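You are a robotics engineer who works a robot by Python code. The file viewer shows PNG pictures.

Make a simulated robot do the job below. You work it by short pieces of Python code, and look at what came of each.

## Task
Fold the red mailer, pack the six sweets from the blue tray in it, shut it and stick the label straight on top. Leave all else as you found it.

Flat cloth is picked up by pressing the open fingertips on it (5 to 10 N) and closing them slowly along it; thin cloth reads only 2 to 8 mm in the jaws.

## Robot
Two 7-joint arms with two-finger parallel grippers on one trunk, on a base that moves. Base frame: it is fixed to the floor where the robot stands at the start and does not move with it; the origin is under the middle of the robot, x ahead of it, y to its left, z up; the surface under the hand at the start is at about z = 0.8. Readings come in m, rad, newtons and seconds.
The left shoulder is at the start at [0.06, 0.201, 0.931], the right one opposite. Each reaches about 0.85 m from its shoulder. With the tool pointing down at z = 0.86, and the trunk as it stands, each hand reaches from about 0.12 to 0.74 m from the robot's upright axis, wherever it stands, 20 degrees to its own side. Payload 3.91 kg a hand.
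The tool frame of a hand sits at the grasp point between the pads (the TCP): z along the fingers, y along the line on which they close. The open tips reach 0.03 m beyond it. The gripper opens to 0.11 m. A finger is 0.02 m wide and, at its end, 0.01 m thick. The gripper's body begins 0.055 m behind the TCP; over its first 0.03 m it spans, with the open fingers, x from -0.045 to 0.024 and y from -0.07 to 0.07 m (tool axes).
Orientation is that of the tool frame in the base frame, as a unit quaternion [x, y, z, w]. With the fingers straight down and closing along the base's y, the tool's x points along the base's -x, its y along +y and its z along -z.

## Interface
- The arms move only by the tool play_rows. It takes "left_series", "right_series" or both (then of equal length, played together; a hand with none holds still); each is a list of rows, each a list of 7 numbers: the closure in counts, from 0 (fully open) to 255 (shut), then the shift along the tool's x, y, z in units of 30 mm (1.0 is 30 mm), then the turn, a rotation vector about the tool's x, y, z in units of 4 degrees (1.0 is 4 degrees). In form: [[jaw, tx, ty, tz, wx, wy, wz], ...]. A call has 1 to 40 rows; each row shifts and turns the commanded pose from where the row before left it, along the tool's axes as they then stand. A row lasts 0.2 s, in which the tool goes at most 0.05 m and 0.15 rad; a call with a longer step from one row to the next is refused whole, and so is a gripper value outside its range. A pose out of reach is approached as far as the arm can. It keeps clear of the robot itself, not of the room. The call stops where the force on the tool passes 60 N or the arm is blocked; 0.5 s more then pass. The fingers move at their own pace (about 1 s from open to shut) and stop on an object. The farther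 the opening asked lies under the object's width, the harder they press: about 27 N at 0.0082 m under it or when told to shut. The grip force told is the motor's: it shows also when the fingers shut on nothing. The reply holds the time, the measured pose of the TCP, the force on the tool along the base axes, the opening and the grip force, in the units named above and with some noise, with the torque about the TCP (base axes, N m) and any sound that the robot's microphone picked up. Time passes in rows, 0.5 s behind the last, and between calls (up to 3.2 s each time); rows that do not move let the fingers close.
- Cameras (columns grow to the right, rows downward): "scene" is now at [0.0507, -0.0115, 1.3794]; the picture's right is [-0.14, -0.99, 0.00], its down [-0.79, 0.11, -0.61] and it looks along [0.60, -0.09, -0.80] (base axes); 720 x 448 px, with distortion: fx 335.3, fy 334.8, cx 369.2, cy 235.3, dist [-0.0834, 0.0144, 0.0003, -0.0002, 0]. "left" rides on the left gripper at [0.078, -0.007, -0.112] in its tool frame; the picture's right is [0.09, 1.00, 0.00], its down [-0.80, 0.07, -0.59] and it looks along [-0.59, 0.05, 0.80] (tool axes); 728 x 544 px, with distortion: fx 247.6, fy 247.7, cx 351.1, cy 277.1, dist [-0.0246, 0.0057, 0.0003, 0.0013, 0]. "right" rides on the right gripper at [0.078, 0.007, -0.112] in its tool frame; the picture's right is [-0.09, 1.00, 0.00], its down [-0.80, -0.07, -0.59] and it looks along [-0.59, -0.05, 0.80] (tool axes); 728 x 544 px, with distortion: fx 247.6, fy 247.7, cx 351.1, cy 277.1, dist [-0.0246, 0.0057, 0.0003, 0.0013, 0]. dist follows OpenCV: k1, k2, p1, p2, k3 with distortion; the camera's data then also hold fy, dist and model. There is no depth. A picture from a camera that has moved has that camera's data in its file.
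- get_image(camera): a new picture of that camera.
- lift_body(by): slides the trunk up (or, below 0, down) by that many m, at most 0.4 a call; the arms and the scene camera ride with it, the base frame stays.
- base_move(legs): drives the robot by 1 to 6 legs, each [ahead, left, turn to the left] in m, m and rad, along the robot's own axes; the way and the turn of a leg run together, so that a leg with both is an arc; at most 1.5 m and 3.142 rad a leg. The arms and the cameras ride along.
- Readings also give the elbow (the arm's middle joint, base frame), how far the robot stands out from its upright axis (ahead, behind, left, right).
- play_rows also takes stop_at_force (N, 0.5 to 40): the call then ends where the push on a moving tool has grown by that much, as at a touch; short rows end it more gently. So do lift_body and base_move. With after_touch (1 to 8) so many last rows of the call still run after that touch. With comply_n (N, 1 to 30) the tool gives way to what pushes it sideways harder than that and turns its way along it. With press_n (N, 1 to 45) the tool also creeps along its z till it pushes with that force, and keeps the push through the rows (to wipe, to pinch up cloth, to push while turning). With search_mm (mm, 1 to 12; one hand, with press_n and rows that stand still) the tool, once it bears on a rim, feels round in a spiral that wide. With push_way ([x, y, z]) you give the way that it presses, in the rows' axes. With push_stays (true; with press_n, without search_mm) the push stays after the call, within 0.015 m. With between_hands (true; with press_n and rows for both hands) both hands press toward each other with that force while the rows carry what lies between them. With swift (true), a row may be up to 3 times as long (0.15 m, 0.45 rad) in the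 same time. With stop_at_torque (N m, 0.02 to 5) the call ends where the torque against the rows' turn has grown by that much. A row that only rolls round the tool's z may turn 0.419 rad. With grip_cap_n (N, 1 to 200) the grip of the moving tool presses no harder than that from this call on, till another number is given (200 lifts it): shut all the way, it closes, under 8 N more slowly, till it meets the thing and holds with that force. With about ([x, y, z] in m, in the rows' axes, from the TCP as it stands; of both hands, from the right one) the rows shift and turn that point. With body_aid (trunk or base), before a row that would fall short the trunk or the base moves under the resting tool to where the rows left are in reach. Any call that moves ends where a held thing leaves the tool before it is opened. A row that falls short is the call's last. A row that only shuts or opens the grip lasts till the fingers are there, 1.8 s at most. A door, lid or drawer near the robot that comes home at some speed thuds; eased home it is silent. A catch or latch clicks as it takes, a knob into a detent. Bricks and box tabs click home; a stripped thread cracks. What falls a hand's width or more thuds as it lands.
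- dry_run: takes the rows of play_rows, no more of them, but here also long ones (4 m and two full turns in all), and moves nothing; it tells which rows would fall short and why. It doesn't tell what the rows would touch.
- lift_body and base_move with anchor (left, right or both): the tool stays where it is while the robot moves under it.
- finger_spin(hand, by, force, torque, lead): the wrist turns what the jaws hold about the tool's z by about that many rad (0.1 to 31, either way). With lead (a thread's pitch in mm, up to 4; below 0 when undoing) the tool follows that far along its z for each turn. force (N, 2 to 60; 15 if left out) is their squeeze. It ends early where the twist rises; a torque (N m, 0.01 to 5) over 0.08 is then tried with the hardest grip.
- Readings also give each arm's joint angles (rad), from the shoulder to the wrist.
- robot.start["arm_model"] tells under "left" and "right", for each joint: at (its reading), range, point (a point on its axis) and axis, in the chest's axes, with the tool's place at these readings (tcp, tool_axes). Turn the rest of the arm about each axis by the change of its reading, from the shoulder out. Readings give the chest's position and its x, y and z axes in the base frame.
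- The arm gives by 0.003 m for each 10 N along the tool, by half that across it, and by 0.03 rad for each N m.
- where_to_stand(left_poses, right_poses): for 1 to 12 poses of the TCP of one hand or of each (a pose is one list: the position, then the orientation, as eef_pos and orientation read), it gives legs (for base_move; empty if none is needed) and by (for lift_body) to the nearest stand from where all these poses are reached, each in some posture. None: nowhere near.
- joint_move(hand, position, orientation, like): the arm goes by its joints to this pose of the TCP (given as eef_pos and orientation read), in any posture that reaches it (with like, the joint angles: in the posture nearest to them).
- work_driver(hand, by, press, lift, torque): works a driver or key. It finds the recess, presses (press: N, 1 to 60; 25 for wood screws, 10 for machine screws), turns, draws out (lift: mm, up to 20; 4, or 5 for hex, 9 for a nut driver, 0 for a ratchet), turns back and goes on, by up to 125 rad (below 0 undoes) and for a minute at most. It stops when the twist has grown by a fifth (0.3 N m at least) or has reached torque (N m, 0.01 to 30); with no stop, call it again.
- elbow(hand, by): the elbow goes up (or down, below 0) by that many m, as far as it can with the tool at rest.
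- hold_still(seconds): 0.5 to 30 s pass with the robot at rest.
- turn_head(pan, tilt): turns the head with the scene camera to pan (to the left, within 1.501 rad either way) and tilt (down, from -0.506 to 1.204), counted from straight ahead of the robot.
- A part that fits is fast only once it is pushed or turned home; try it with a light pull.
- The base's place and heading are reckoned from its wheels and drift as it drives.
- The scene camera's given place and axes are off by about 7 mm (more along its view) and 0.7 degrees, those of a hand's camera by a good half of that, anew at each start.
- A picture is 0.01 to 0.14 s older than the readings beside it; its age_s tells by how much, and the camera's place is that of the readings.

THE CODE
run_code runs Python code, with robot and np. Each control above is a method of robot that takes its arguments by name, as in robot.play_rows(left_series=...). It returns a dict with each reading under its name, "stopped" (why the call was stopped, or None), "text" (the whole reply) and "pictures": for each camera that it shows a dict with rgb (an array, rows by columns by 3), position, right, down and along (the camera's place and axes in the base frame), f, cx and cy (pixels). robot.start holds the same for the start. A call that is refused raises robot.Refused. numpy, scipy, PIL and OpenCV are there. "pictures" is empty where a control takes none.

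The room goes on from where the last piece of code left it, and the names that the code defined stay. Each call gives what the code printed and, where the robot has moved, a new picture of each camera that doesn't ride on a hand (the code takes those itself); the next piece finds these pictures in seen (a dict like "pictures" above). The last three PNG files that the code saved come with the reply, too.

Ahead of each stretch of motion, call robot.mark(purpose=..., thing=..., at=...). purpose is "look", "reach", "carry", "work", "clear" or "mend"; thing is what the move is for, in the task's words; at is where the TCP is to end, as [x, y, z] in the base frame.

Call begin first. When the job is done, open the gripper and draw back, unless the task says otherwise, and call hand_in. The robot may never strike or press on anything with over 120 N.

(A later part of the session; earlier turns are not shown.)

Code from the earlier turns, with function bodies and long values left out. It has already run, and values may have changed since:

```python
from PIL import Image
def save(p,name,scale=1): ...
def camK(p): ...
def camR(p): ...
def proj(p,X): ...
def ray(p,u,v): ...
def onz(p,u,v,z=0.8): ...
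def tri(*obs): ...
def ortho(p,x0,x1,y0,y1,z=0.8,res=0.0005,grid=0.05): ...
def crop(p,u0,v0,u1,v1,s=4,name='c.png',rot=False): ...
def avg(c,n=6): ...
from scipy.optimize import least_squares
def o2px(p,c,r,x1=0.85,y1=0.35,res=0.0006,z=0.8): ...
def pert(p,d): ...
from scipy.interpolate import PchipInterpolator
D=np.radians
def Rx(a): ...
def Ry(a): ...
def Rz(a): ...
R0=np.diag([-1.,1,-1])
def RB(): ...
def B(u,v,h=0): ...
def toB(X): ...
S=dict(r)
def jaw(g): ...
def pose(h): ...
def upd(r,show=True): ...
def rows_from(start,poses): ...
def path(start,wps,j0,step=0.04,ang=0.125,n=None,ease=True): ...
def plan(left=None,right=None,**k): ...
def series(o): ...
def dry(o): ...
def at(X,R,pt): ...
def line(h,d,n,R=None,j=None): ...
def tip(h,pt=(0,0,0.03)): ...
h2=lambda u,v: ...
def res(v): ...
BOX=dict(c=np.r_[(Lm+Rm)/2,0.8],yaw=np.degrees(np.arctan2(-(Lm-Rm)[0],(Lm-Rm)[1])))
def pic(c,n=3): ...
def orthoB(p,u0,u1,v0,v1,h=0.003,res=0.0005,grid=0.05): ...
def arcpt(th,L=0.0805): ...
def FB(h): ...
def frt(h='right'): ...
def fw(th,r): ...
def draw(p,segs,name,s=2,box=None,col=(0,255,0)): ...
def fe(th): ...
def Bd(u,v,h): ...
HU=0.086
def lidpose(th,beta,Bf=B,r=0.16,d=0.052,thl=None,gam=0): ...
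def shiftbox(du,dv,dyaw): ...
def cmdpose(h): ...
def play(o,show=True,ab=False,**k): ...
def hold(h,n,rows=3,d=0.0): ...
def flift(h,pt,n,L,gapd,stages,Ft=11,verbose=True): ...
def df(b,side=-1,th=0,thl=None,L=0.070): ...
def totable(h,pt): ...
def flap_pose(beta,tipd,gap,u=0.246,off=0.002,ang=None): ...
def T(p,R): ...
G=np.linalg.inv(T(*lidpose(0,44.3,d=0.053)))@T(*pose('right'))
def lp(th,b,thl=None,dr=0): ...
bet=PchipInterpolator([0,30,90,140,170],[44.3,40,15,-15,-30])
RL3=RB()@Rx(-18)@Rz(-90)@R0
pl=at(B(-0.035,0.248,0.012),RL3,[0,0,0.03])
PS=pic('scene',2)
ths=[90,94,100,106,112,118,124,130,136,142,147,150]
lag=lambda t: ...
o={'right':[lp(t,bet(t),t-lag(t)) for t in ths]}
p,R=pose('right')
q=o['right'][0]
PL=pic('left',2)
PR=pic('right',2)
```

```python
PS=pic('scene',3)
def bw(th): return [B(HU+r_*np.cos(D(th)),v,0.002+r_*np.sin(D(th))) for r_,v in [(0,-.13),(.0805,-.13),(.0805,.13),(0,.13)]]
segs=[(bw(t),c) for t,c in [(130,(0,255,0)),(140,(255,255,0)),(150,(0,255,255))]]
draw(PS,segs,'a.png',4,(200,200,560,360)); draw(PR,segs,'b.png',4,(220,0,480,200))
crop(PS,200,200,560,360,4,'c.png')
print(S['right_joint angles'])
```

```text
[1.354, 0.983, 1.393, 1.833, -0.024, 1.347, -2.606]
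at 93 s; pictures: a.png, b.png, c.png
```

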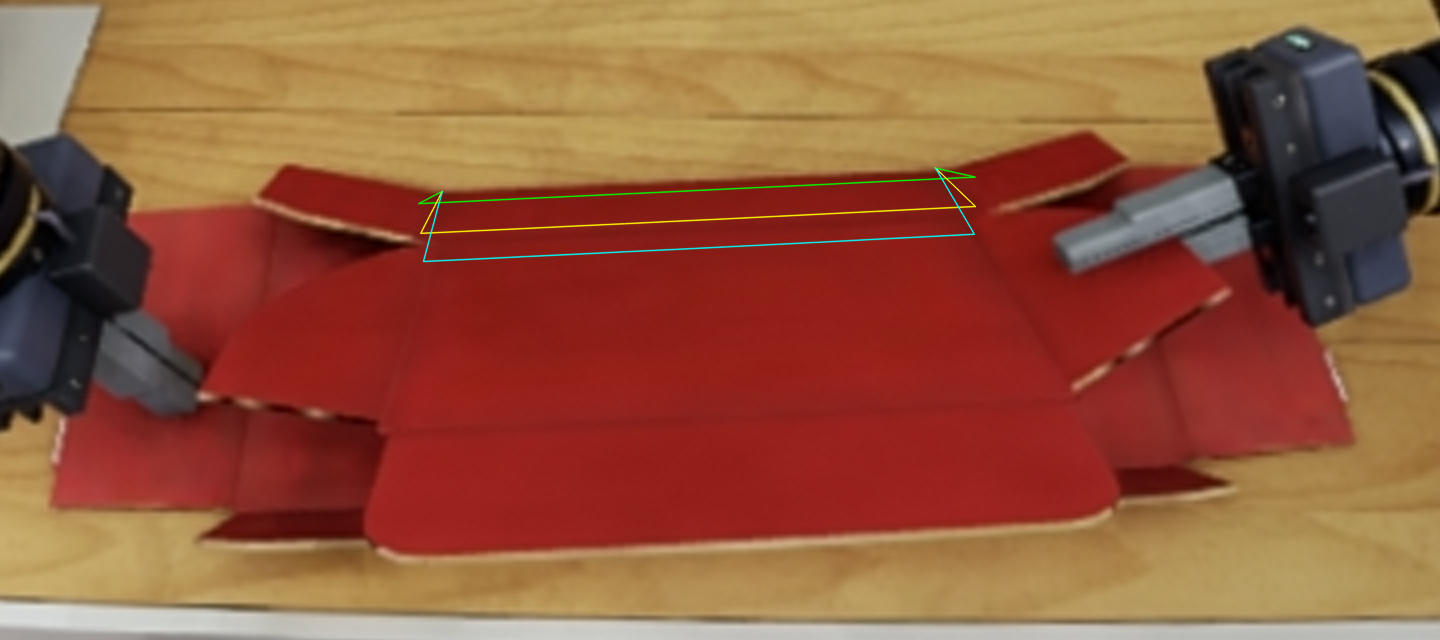

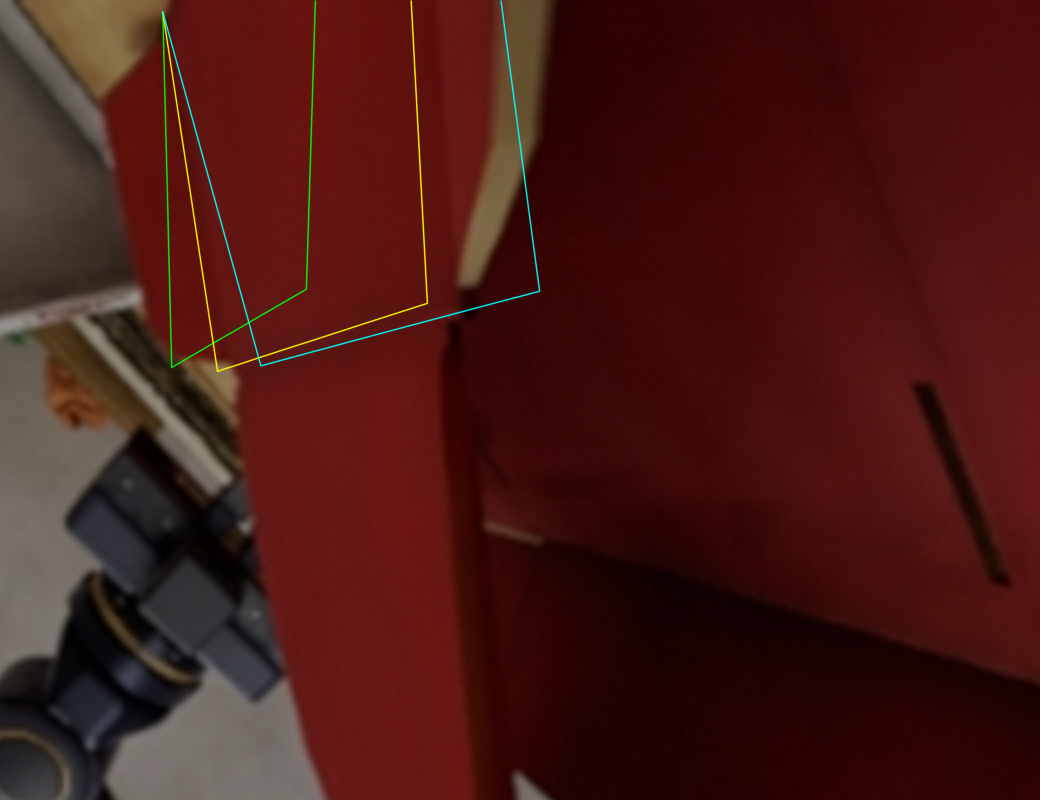

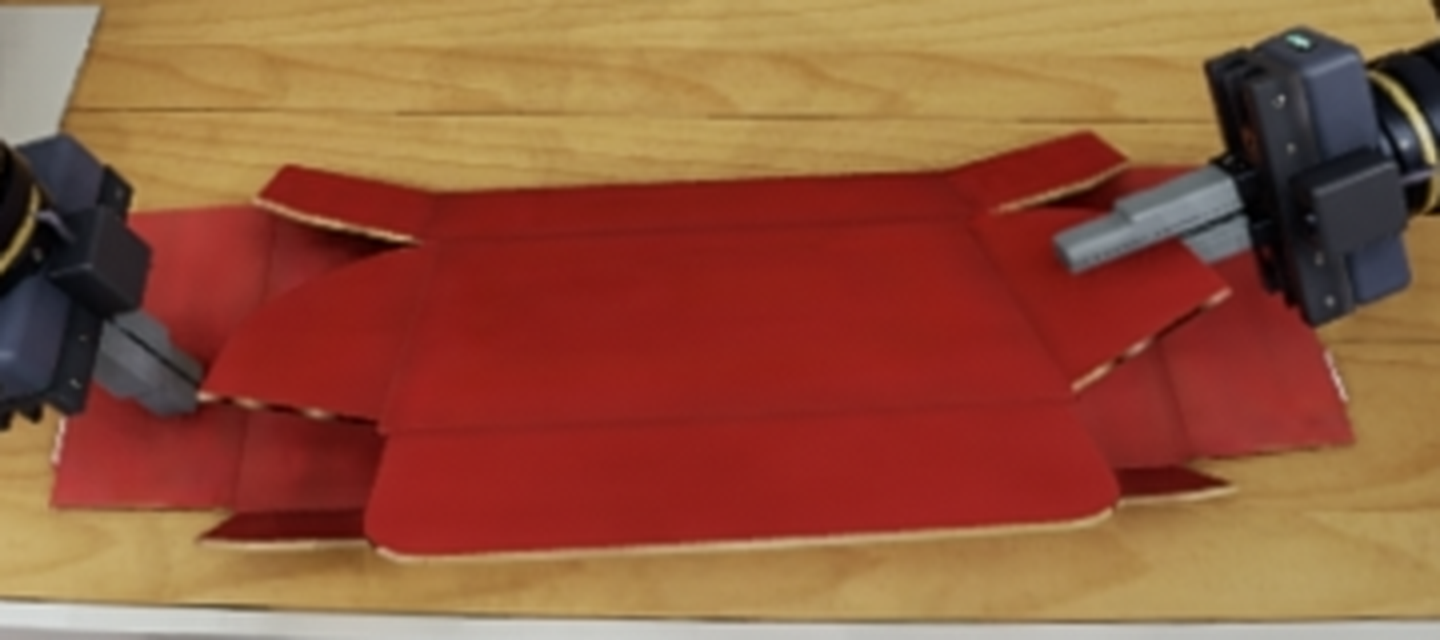

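```python
for i in range(3):
    r=robot.hold_still(seconds=2); upd(r,False); print(S['right_contact_force'],S['right_wrist_torque'])
def Mb():
    t=toB(pose('right')[0])-[HU,0,0.002]; f=FB('right'); return (np.cross(t,f)+RB().T@np.array(S['right_wrist_torque']))[1]
print(Mb())
bet2=PchipInterpolator([60,90,150],[-12,-20,-21])
o={'right':[lp(t,bet2(t),t-lag(t)) for t in [148,144,138,131,124,117,110,103,96,90,85,82,82,82,82]]}
play(o,ab=True); print(Mb())
PS=pic('scene',2)
draw(PS,[(bw(t),c) for t,c in [(70,(0,255,0)),(80,(255,255,0)),(90,(0,255,255))]],'a.png',3,(200,80,620,360))
```

```text
[-1.1, -4.7, 9.5] [0.34, -0.47, -0.16]
[-0.8, -6.3, 9.6] [0.29, -0.46, -0.11]
[-1.3, -5.4, 8.2] [0.34, -0.41, -0.12]
0.4270856597874359
t 101.6 stopped: None
  left p [0.3951 0.2226 0.8342] box [-0.0268  0.2552  0.0342] z [-0.004 -0.303 -0.953] y [ 1.     0.011 -0.008] F [-2.6, 1.3, 18.8] T [0.03, 0.09, 0.0] gap 0.0016 0.1
  right p [ 0.5615 -0.201   0.9565] box [ 0.127  -0.1731  0.1565] z [-0.323  0.945  0.057] y [-0.935 -0.328  0.134] F [0.4, -3.1, 1.8] T [0.19, 0.08, 0.0] gap 0.0024 26.7
  >> right joints allow a turn about the tool's z of: [4.887, -2.094]
0.04814017028097253
at 102 s; pictures: scene, a.png
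```

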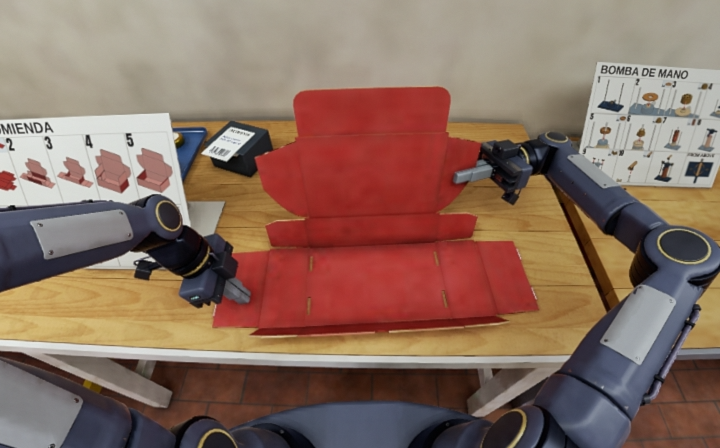

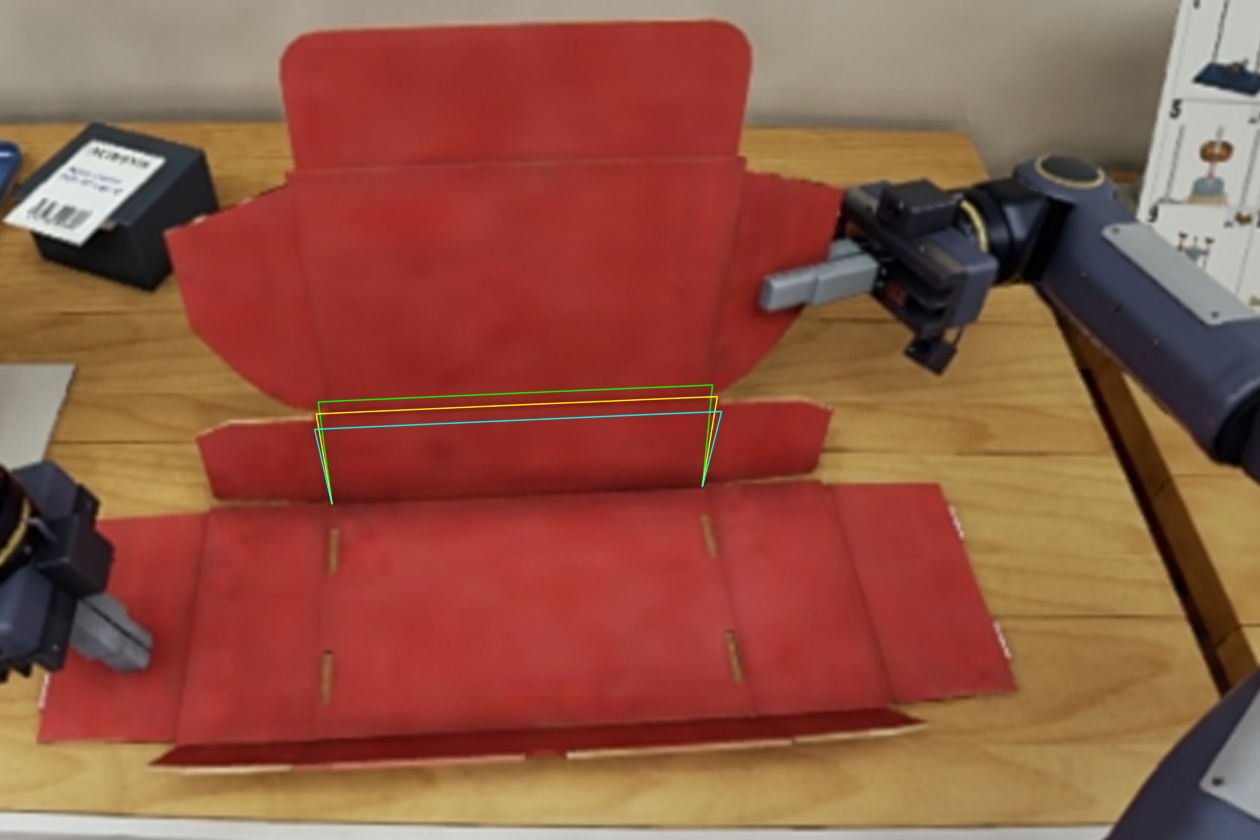

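```python
dv=np.array([0.004,-0.08,0])
robot.mark(purpose='carry',thing='red mailer, away from the card',at=list(pose('right')[0]+dv))
o=plan(left=[(pose('left')[0]+dv+[0,0,0.002],pose('left')[1],250)],right=[(pose('right')[0]+dv,pose('right')[1],255)],step=0.014)
play(o)
BOX['c']=BOX['c']+dv
p,R=pose('right')
robot.mark(purpose='clear',thing='right side flap of the lid',at=list(p-R[:,2]*0.075))
o={'right':[(p,R,jaw(0.03)),(p-R[:,2]*0.002-R[:,1]*0.004,R,jaw(0.06)),(p-R[:,2]*0.006-R[:,1]*0.01,R,jaw(0.08))]+[(p-R[:,2]*d-R[:,1]*e,R,jaw(0.09)) for d,e in [(.015,.016),(.03,.02),(.05,.02),(.068,.018),(.078,.014)]]}
play(o,ab=True)
PS=pic('scene',2);PR=pic('right',2)
Image.fromarray(orthoB(PS,-0.15,0.15,-0.33,0.33,res=0.0005,grid=0.05)).save('o.png')
draw(PS,[(bw(t),c) for t,c in [(60,(0,255,0)),(70,(255,255,0)),(80,(0,255,255))]],'a.png',3,(220,80,660,360))
save(PR,'r.png',2)
```

```text
t 103.5 stopped: None
  left p [0.3977 0.1451 0.8348] box [-0.0265  0.1777  0.0348] z [-0.001 -0.302 -0.953] y [ 1.     0.007 -0.003] F [0.7, 3.8, 12.3] T [0.16, -0.01, 0.02] gap 0.0017 0.3
  right p [ 0.5667 -0.2803  0.9585] box [ 0.1299 -0.2525  0.1585] z [-0.318  0.947  0.051] y [-0.937 -0.322  0.139] F [0.5, 0.6, -0.6] T [0.15, 0.05, -0.06] gap 0.0024 26.9
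  >> left joints allow a turn about the tool's z of: [2.618, -5.585]
  >> right joints allow a turn about the tool's z of: [4.538, -1.745]
t 105.7 stopped: None
  left p [0.3976 0.145  0.8347] box [-0.0282  0.2576  0.0347] z [ 0.001 -0.3   -0.954] y [ 1.     0.007 -0.001] F [1.6, 4.4, 12.1] T [0.12, 0.0, -0.03] gap 0.0017 0.4
  right p [ 0.5785 -0.2839  0.9553] box [ 0.1399 -0.1764  0.1553] z [-0.306  0.951  0.041] y [-0.941 -0.309  0.14 ] F [0.6, 0.8, 0.3] T [-0.01, -0.01, -0.01] gap 0.0904 0.0
  >> right hand out of reach, approached as far as the arm can: row 4 (row 4: joint 6 at its end (1 is at the shoulder); short by 0.01 m and 0.017 rad)
  >> right joints allow a turn about the tool's z of: [4.363, -1.745]
at 106 s; pictures: scene, o.png, a.png, r.png
```

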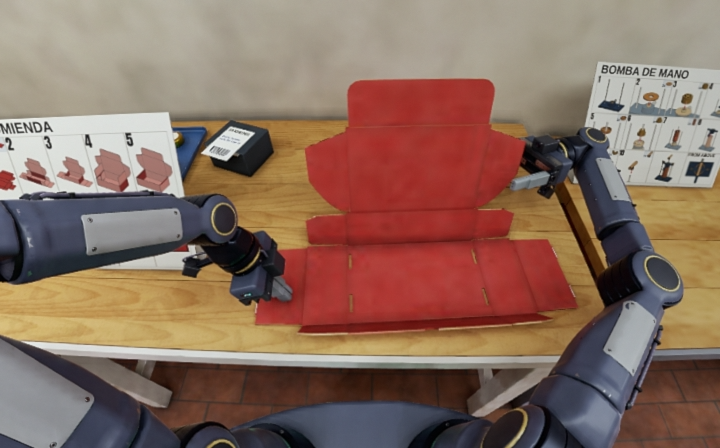

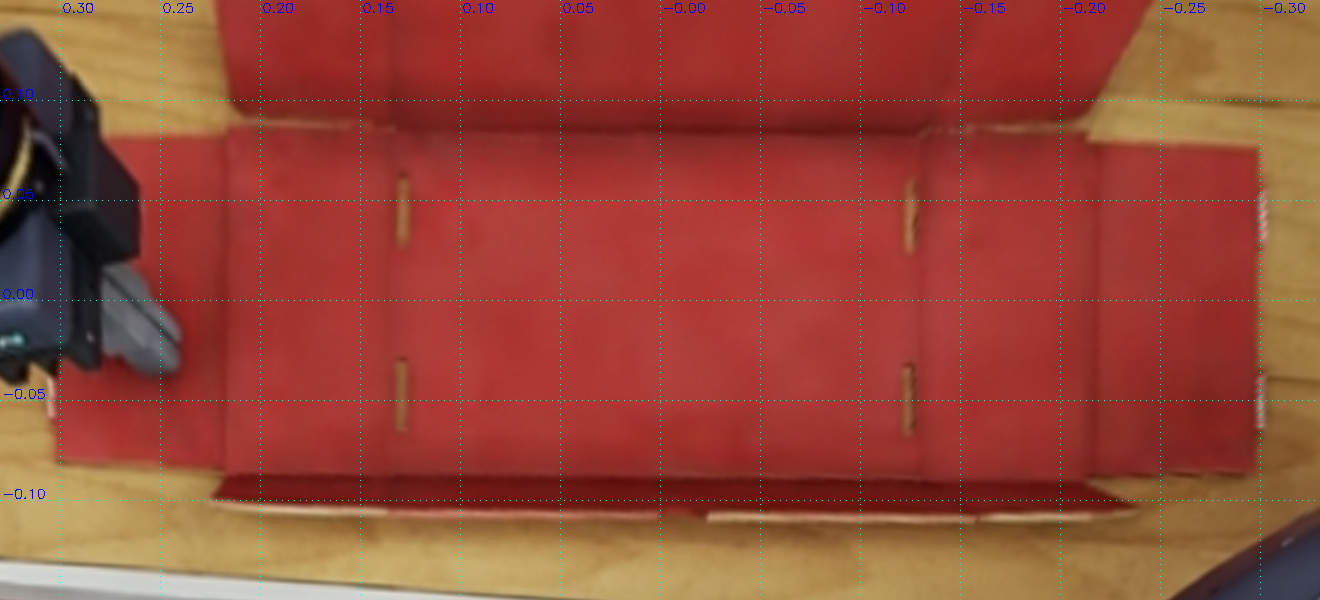

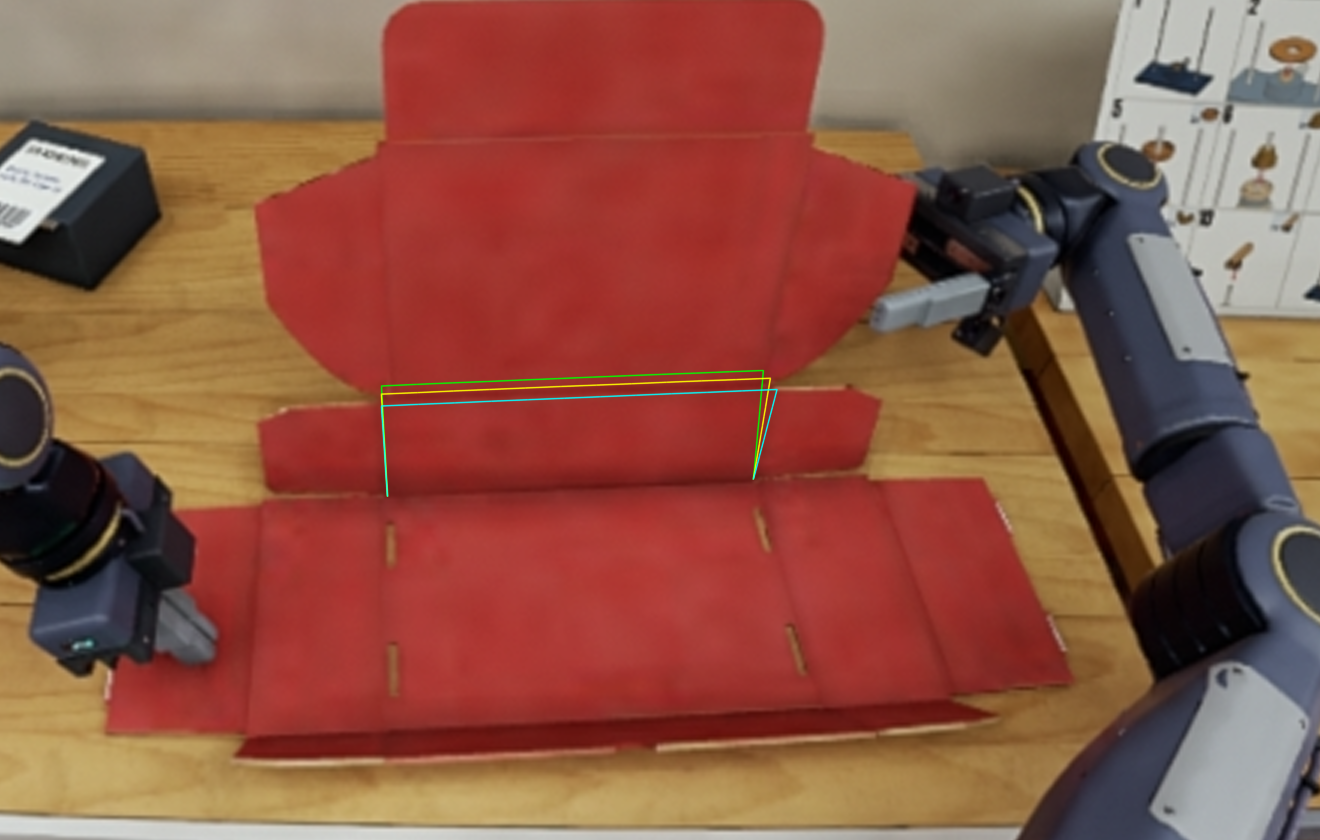

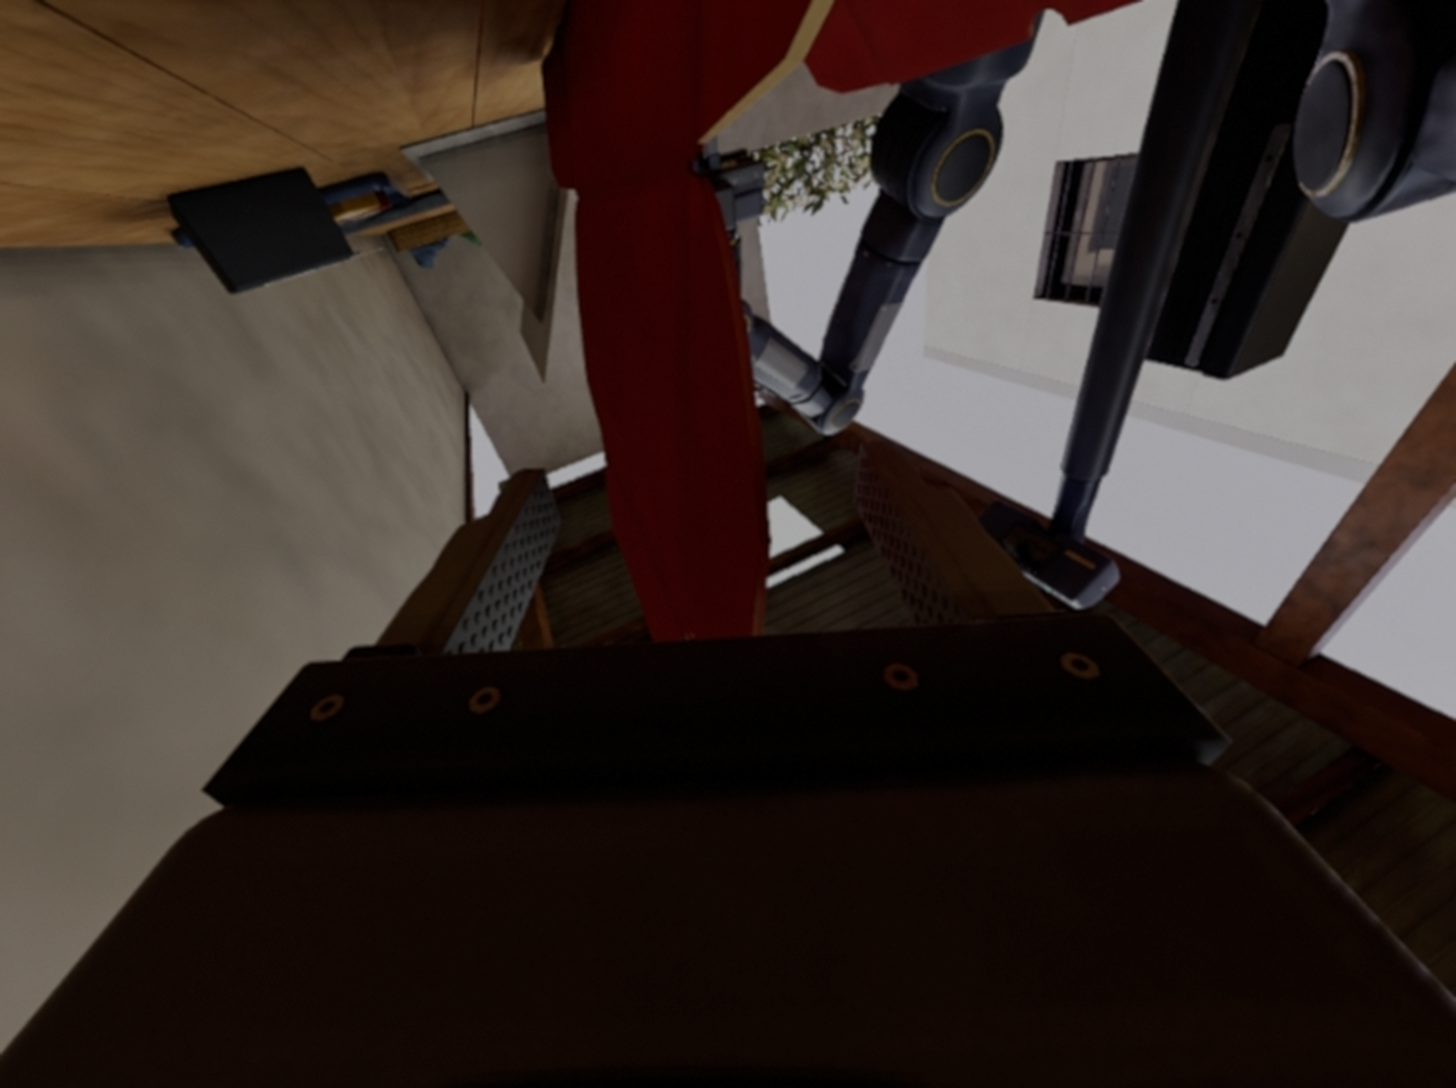

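```python
ANG=dict(f=61,b=78,lid=0,tuck=0,efl=0,efr=0,ebl=-4,ebr=-4,dl=0,dr=10,sl=0,sr=0,p1l=0,p2l=0,p1r=0,p2r=0)
def model(A=None,c=None,yaw=None):
    A={**ANG,**(A or {})}; c=BOX['c'] if c is None else c; Rb=Rz(BOX['yaw'] if yaw is None else yaw)
    out={}; z0=0.0015
    def put(n,O,e1,e2,pts): out[n]=np.array([c+Rb@(O+a*e1+b*e2) for a,b in pts])
    U,V,Z=np.eye(3); cs=lambda a:(np.cos(D(a)),np.sin(D(a)))
    put('base',Z*z0,U,V,[(-.086,-.1335),(-.086,.1335),(.086,.1335),(.086,-.1335)])
    for k,s in (('l',1),('r',-1)):
        put('slot'+k,Z*.003,U,V,[(-.0635,s*.127),(-.0277,s*.127),(.0277,s*.127),(.0635,s*.127)])
    for nm,su in (('f',-1),('b',1)):
        C,Sn=cs(A[nm]); w=su*C*U+Sn*Z; n=-su*Sn*U+C*Z; O=su*.086*U+Z*z0
        put(nm,O,w,V,[(0,-.1305),(.0805,-.1305),(.0805,.1305),(0,.1305)])
        for k,s in (('l',1),('r',-1)):
            C2,S2=cs(A['e'+nm+k]); e=s*C2*V+S2*n
            put('e'+nm+k,O+s*.1305*V,e,w,[(0,.003),(.076,.003),(.0815,.008),(.0815,.0635),(.057,.075),(0,.078)])
        if nm=='b':
            O2=O+.0805*w; C,Sn=cs(A['b']+A['lid']); w2=C*U+Sn*Z; n2=-Sn*U+C*Z
            put('lid',O2,w2,V,[(0,-.1215),(.168,-.1215),(.168,.1215),(0,.1215)])
            for k,s in (('l',1),('r',-1)):
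                C2,S2=cs(A['d'+k]); e=s*C2*V+S2*n2
                put('d'+k,O2+s*.1215*V,e,w2,[(0,.003),(.015,.007),(.03,.017),(.045,.033),(.06,.054),(.073,.076),(.073,.141),(0,.162)])
            C,Sn=cs(A['b']+A['lid']+A['tuck'])
            put('tuck',O2+.168*w2,C*U+Sn*Z,V,[(0,-.117),(.06,-.117),(.072,-.112),(.077,-.1),(.077,.1),(.072,.112),(.06,.117),(0,.117)])
    for k,s in (('l',1),('r',-1)):
        O=s*.1335*V+Z*z0; a=0
        for nm,key,L,w0,w1 in (('s','s',.081,.087,.087),('p','p1',.006,.084,.084),('i','p2',.0795,.084,.080)):
            a+=A[key+k]; C,Sn=cs(a); e=s*C*V+Sn*Z
            put(nm+k,O,e,U,[(0,-w0),(L,-w1),(L,w1),(0,w0)]); O=O+L*e
    return out
def outline(A=None,only=None):
    M=model(A); return [list(np.r_[v,v[:1]]) for k,v in M.items() if only is None or k in only]
def fit(obs,free,box=True,apply=True):
    """obs: (picture,panel,index,u,v)"""
    def unp(x):
        A=dict(zip(free,x[3:])); 
        return A,(BOX['c']+[x[0],x[1],0] if box else BOX['c']),BOX['yaw']+(x[2] if box else 0)
    def f(x):
        M=model(*unp(x)); return np.r_[np.concatenate([proj(p,M[n][i])[0]-[u,v] for p,n,i,u,v in obs]),x[:2]*10,x[2]*.03]
    s=least_squares(f,np.r_[0,0,0,[ANG[k] for k in free]],x_scale=np.r_[.001,.001,1,np.ones(len(free))])
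    A,c,yaw=unp(s.x); print({k:round(v,1) for k,v in A.items()},s.x[:3].round(4),'res',s.fun[:-3].round(1))
    if apply: ANG.update(A); BOX['c']=c; BOX['yaw']=yaw
def px(u,v,s,u0=0,v0=0): return (u0+u/s-.5,v0+v/s-.5)
q=lambda u,v:px(u,v,3,220,80)
fit([(PS,'slotl',0,*q(393,696)),(PS,'slotl',1,*q(392,643)),(PS,'slotl',2,*q(391,567)),(PS,'slotl',3,*q(391,521)),
     (PS,'slotr',0,*q(803,674)),(PS,'slotr',1,*q(790,624)),(PS,'slotr',2,*q(768,550)),(PS,'slotr',3,*q(757,507)),
     (PS,'lid',2,*q(379,143)),(PS,'lid',1,*q(814,133)),(PS,'dl',6,*q(256,208)),(PS,'dr',6,*q(914,182)),(PS,'dl',5,*q(268,303)),
     (PS,'ebl',3,*q(259,422)),(PS,'ebr',3,*q(880,400)),(PS,'ebl',4,*q(282,409)),(PS,'ebr',4,*q(850,387)),(PS,'efl',3,*q(235,759)),(PS,'efr',3,*q(997,717))],['f','b','lid','dr','ebl','ebr'])
draw(PS,outline(),'a.png',3,(220,60,660,360))
print(S['right_joint angles'],S['right_elbow'])
```

```text
{'f': np.float64(56.2), 'b': np.float64(78.0), 'lid': np.float64(-3.9), 'dr': np.float64(-5.5), 'ebl': np.float64(-5.8), 'ebr': np.float64(-7.3)} [-0.0017  0.0023 -0.4624] res [ 0.2 -0.5  0.1 -0.3 -0.1  0.1 -0.4  0.6  0.1 -0.3 -0.4 -0.5  0.1  0.1
 -0.4  0.1  0.1  1.6 -1.3  2.1 -1.2 -2.9  0.5 -0.8 -0.9 -0.2 -0.7  0.3
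 -0.1 -0.6  3.3  0.2  0.5  0.5 -1.1  0.2  1.8 -0.3]
[0.785, 1.347, 1.494, 0.721, -0.059, 2.004, -1.314] [0.3381, -0.4452, 0.9239]
at 106 s; pictures: a.png
```

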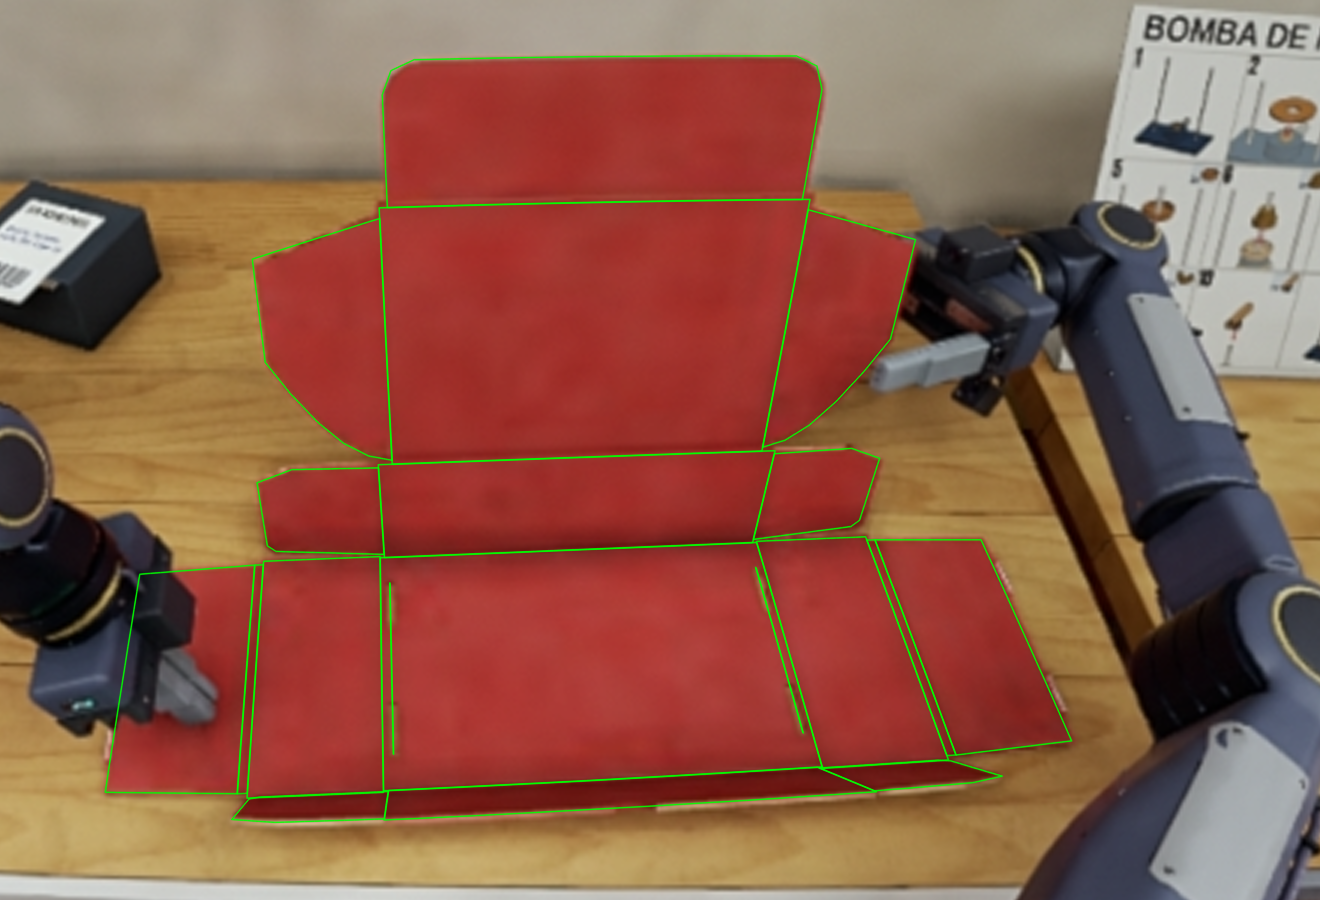

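```python
TP=[0,0,0.03]
RRh=RB()@Rx(15)@Rz(90)@R0
Ra=RB()@Rz(-4)@Rx(72)@Rz(90)@R0; Rb_=RB()@Rx(50)@Rz(90)@R0; Rc=RB()@Rx(28)@Rz(90)@R0
pr=at(B(0.012,-0.06,0.012),RRh,TP)
print(Ra[:,2],Ra[:,1],pose('right')[1][:,1])
w=[(B(0.128,-0.225,0.155),Ra,jaw(0.09)),(B(0.10,-0.255,0.15),Rb_,jaw(0.07)),(B(0.025,-0.2,0.12),Rc,230),(pr+[0,-0.01,0.03],RRh,250),(pr,RRh,250)]
o=plan(right=w); print(len(o['right'])); dry(o)
```

```text
[ 0.04597684  0.94994454 -0.30901699] [-9.98830798e-01  4.83429136e-02  2.11176968e-16] [-0.93132674 -0.33636423  0.13960518]
17
every row is in reach
at 106 s; pictures: scene
```

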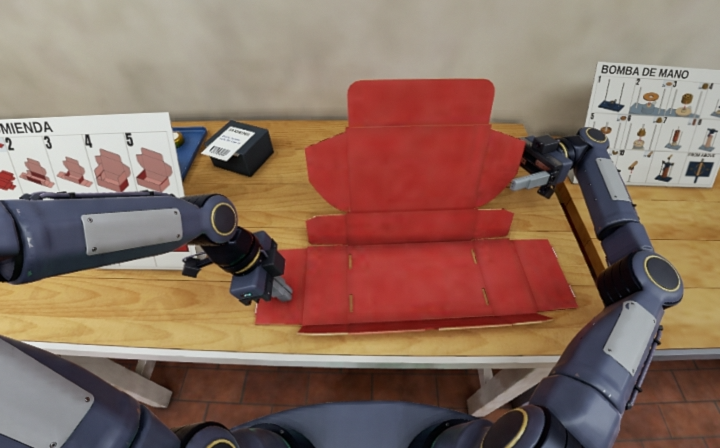

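```python
robot.mark(purpose='reach',thing='mailer base, to hold it down',at=list(pr))
play(o); print(S['right_elbow'],S['right_joint angles'],tip('right'))
robot.mark(purpose='work',thing='hold the mailer base down',at=list(pr-[0,0,0.006]))
hold('right',20,5,max(0,tip('right')[2]-0.008))
PS=pic('scene',2);PR=pic('right',2)
draw(PR,outline(),'r.png',2)
```

```text
t 109.6 stopped: None
  left p [0.3976 0.1451 0.8347] box [-0.0286  0.2551  0.0347] z [ 0.002 -0.302 -0.953] y [ 1.     0.018 -0.003] F [1.6, 2.9, 13.3] T [0.08, -0.01, -0.01] gap 0.0017 0.1
  right p [ 0.4459 -0.1761  0.8415] box [ 0.0128 -0.067   0.0415] z [-0.006  0.261 -0.965] y [-1.    -0.001  0.006] F [1.2, -0.9, -0.2] T [-0.01, 0.01, 0.02] gap 0.0024 0.1
  >> right joints allow a turn about the tool's z of: [4.538, -2.443]
[0.2356, -0.4463, 1.1273] [0.876, 0.667, 1.229, 1.967, -0.805, 1.117, -0.869] [ 0.01262018 -0.05919477  0.01254018]
hold right [ 0.0111 -0.058   0.0056] [-3.1 -2.3 25.1]
at 111 s; pictures: scene, r.png
```

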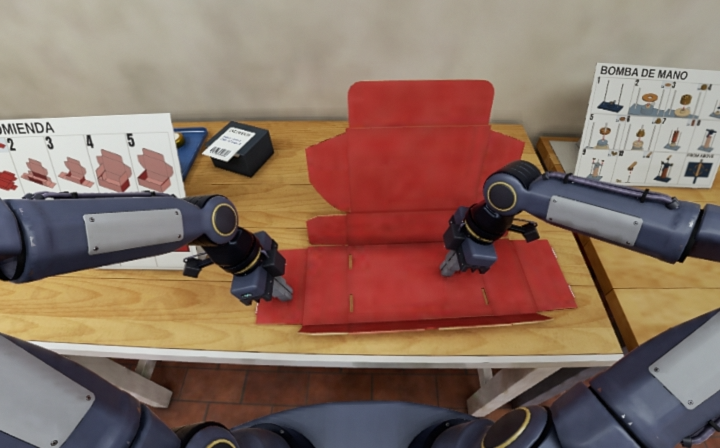

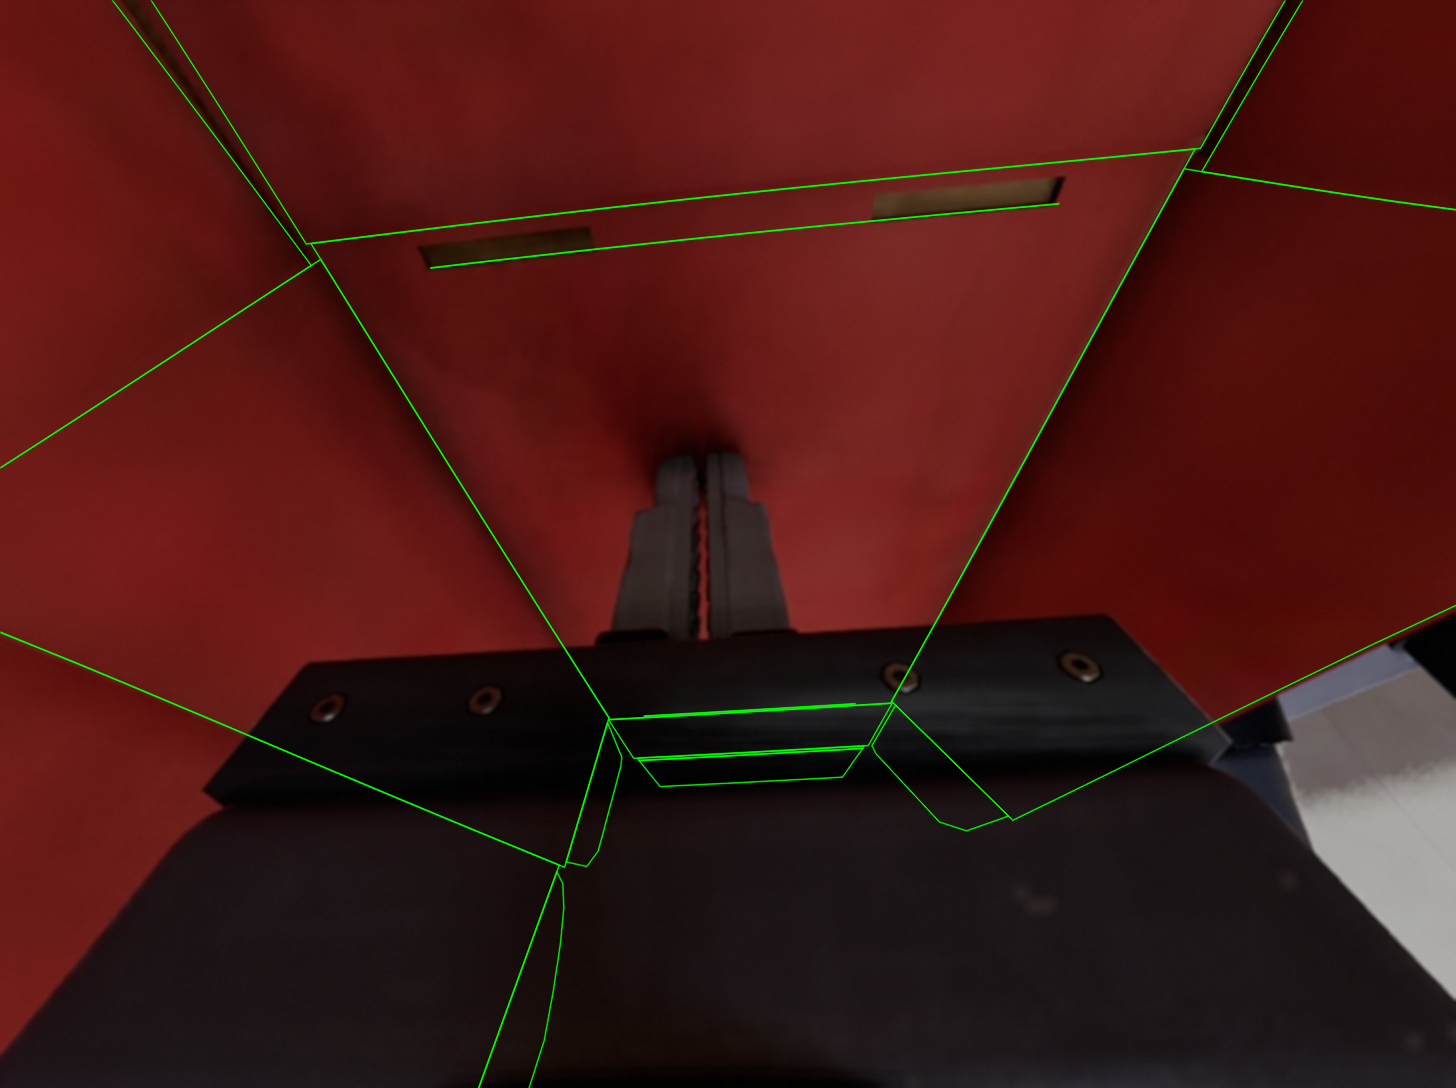

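```python
shiftbox(0,-0.002,0)
def ony(p,u,v,y): r=ray(p,u,v); return p['position']+r*(y-p['position'][1])/r[1]
print('card top corner',ony(PS,170,113,0.312))
RLv=RB()@Rz(-90)@R0
def fwp(th,v=0.10,r=0.062):
    X=B(-0.086-r*np.cos(D(th))-0.0015*np.sin(D(th)),v,0.0015+r*np.sin(D(th))-0.0015*np.cos(D(th)))
    return at(X,RLv,[0,0.010,0.03]),RLv,250
p,R=pose('left')
w=[(p+[-0.008,0.002,0.018],R,250),(at(B(-0.13,0.245,0.04),RB()@Rx(-8)@Rz(-90)@R0,TP),RB()@Rx(-8)@Rz(-90)@R0,250),(at(B(-0.165,0.19,0.052),RLv,TP),RLv,250),(at(B(-0.155,0.105,0.055),RLv,TP),RLv,250)]
o=plan(left=w)
o2={'left':[(at(B(u,0.10,h),RLv,TP),RLv,250) for u,h in [(-.145,.056),(-.13,.058),(-.114,.061)]]+[fwp(t) for t in [90,100,110,120,128,135,140,143,144]]}
dry({'left':o['left']+o2['left']})
robot.mark(purpose='reach',thing='front wall of the mailer',at=list(w[-1][0]))
play(o,ab=True,show=False); print(tip('left'))
robot.mark(purpose='work',thing='crease the front wall of the mailer',at=list(fwp(144)[0]))
play(o2)
PL=pic('left',2);PR=pic('right',2)
draw(PR,[(s_,c) for t,c in [(135,(0,255,0)),(145,(255,255,0))] for s_ in outline({'f':t},['f'])],'r.png',2)
```

```text
{'c': array([ 0.43171964, -0.11136505,  0.8       ]), 'yaw': np.float64(1.229075073980675)}
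card top corner [0.60467934 0.312      1.06718633]
every row is in reach
[-0.15558224  0.1053105   0.05390024]
t 116.5 stopped: None
  left p [ 0.3808 -0.012   0.8701] box [-0.0488  0.1004  0.0701] z [-0.006  0.003 -1.   ] y [ 1.     0.001 -0.006] F [-8.3, 1.5, 7.3] T [0.09, 0.17, -0.03] gap 0.0002 0.0
  right p [ 0.4447 -0.1746  0.8347] box [ 0.0116 -0.0635  0.0347] z [ 0.004  0.257 -0.966] y [-1.    -0.001 -0.004] F [1.3, -2.1, 20.0] T [-0.14, 0.02, -0.04] gap 0.0024 0.1
  >> left joints allow a turn about the tool's z of: [3.142, -4.538]
at 117 s; pictures: scene, r.png
```

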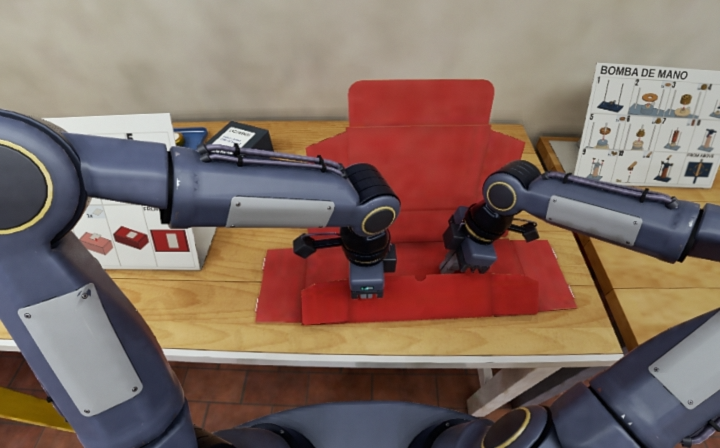

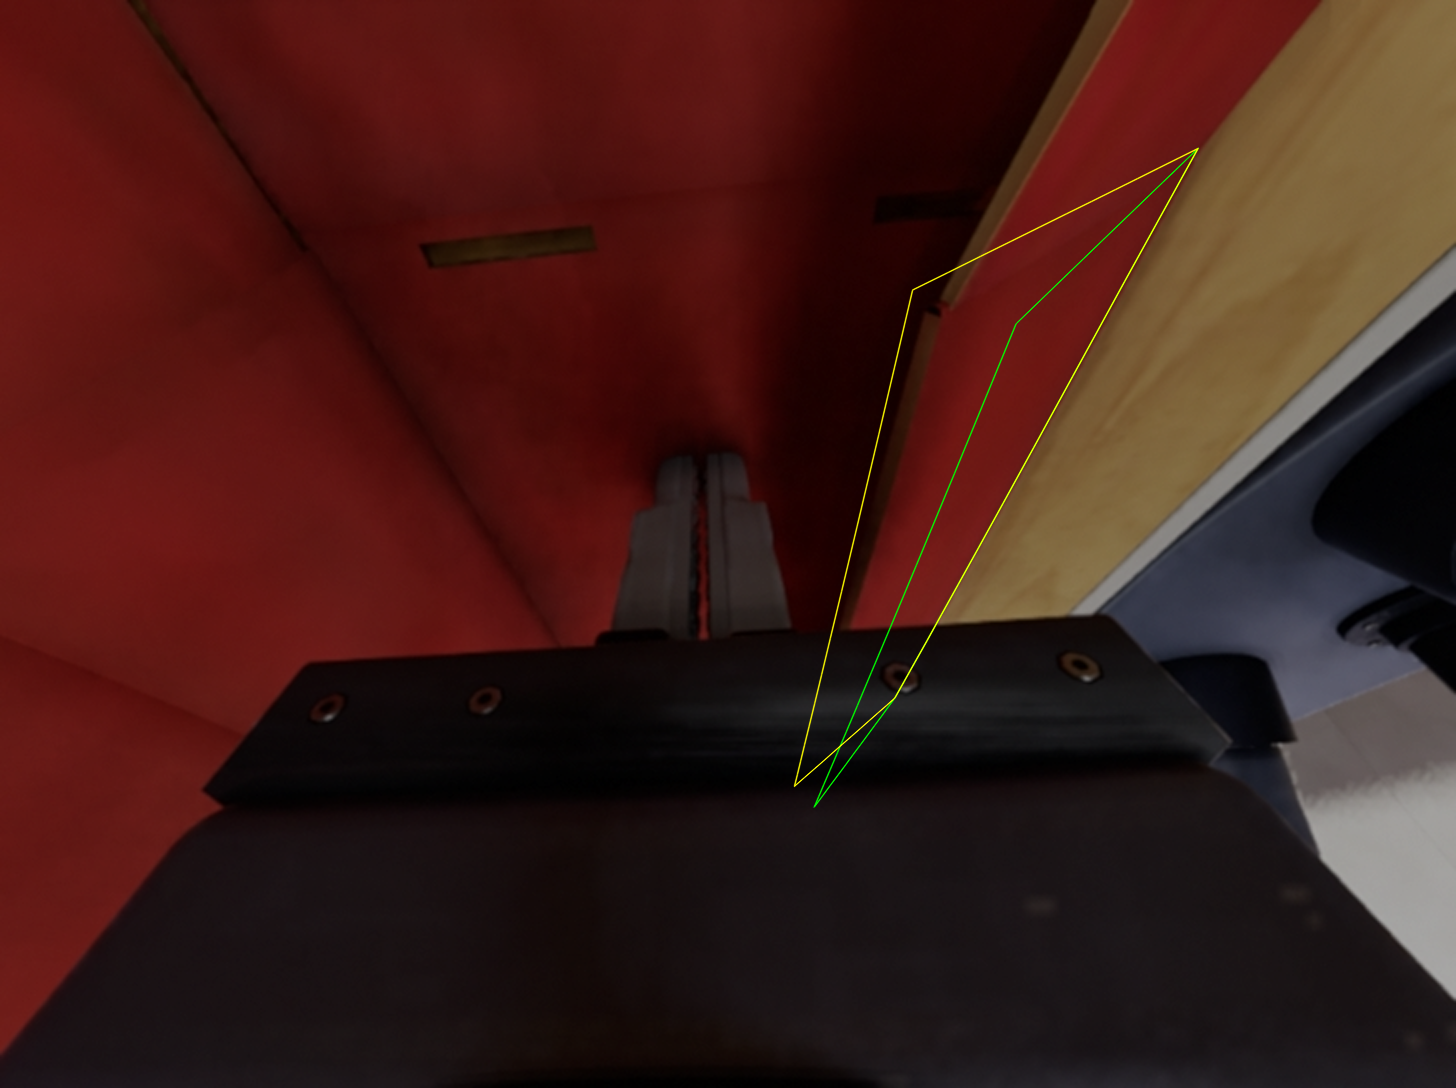

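```python
upd(robot.hold_still(seconds=6),False); print(S['left_contact_force'])
def earxy(beta,su,sv,a=0.055,off=0.0145):
    """su=-1 front, +1 back; sv=+1 left, -1 right"""
    e=np.array([-su*np.sin(D(beta)),sv*np.cos(D(beta))]); m=np.array([-su*np.cos(D(beta)),-sv*np.sin(D(beta))])
    return np.array([su*0.086,sv*0.1305])+a*e-off*m
def rod(u,v,h,R): return at(B(u,v,h),R,TP),R,250
o={'left':[fwp(t) for t in [141,134,123,110,97]]+[rod(u,v,h,RLv) for u,v,h in [(-.103,.10,.061),(-.116,.103,.058),(-.126,.12,.048),(-.13,.148,.032),(-.128,.172,.02),(-.122,.182,.016)]]}
play(o,ab=True,show=False); print(tip('left'),FB('left'))
PR=pic('right',2);PLa=pic('left',2)
robot.mark(purpose='work',thing='fold in the front left ear of the mailer',at=list(rod(*earxy(150,-1,1),0.016,RLv)[0]))
o={'left':[rod(*earxy(b,-1,1),0.016,RLv) for b in [-12,-2,12,28,45,62,79,96,112,126,138,146,150]]}
play(o)
PL=pic('left',2)
draw(PR,[(s_,c) for t,c in [(75,(0,255,0)),(85,(255,255,0))] for s_ in outline({'f':t},['f'])],'r.png',2)
draw(PL,[(s_,c) for t,c in [(135,(0,255,0)),(150,(255,255,0))] for s_ in outline({'f':80,'efl':t},['f','efl'])],'l.png',2)
```

```text
[-7.0, 2.0, 5.3]
[-0.12053922  0.18149144  0.01600012] [ 1.19328898 -0.32567069  0.1       ]
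t 129.2 stopped: None
  left p [ 0.384  -0.0215  0.8445] box [-0.0458  0.0909  0.0445] z [ 0.     0.003 -1.   ] y [1.    0.001 0.   ] F [-2.6, 2.0, 0.3] T [0.02, 0.05, 0.02] gap 0.0016 0.0
  right p [ 0.4468 -0.1778  0.8349] box [ 0.0137 -0.0667  0.0349] z [ 0.005  0.255 -0.967] y [-1.    -0.001 -0.006] F [3.9, -6.7, 17.5] T [-0.21, -0.12, 0.0] gap 0.0016 0.1
  >> left joints allow a turn about the tool's z of: [3.142, -4.712]
at 129 s; pictures: scene, r.png, l.png
```

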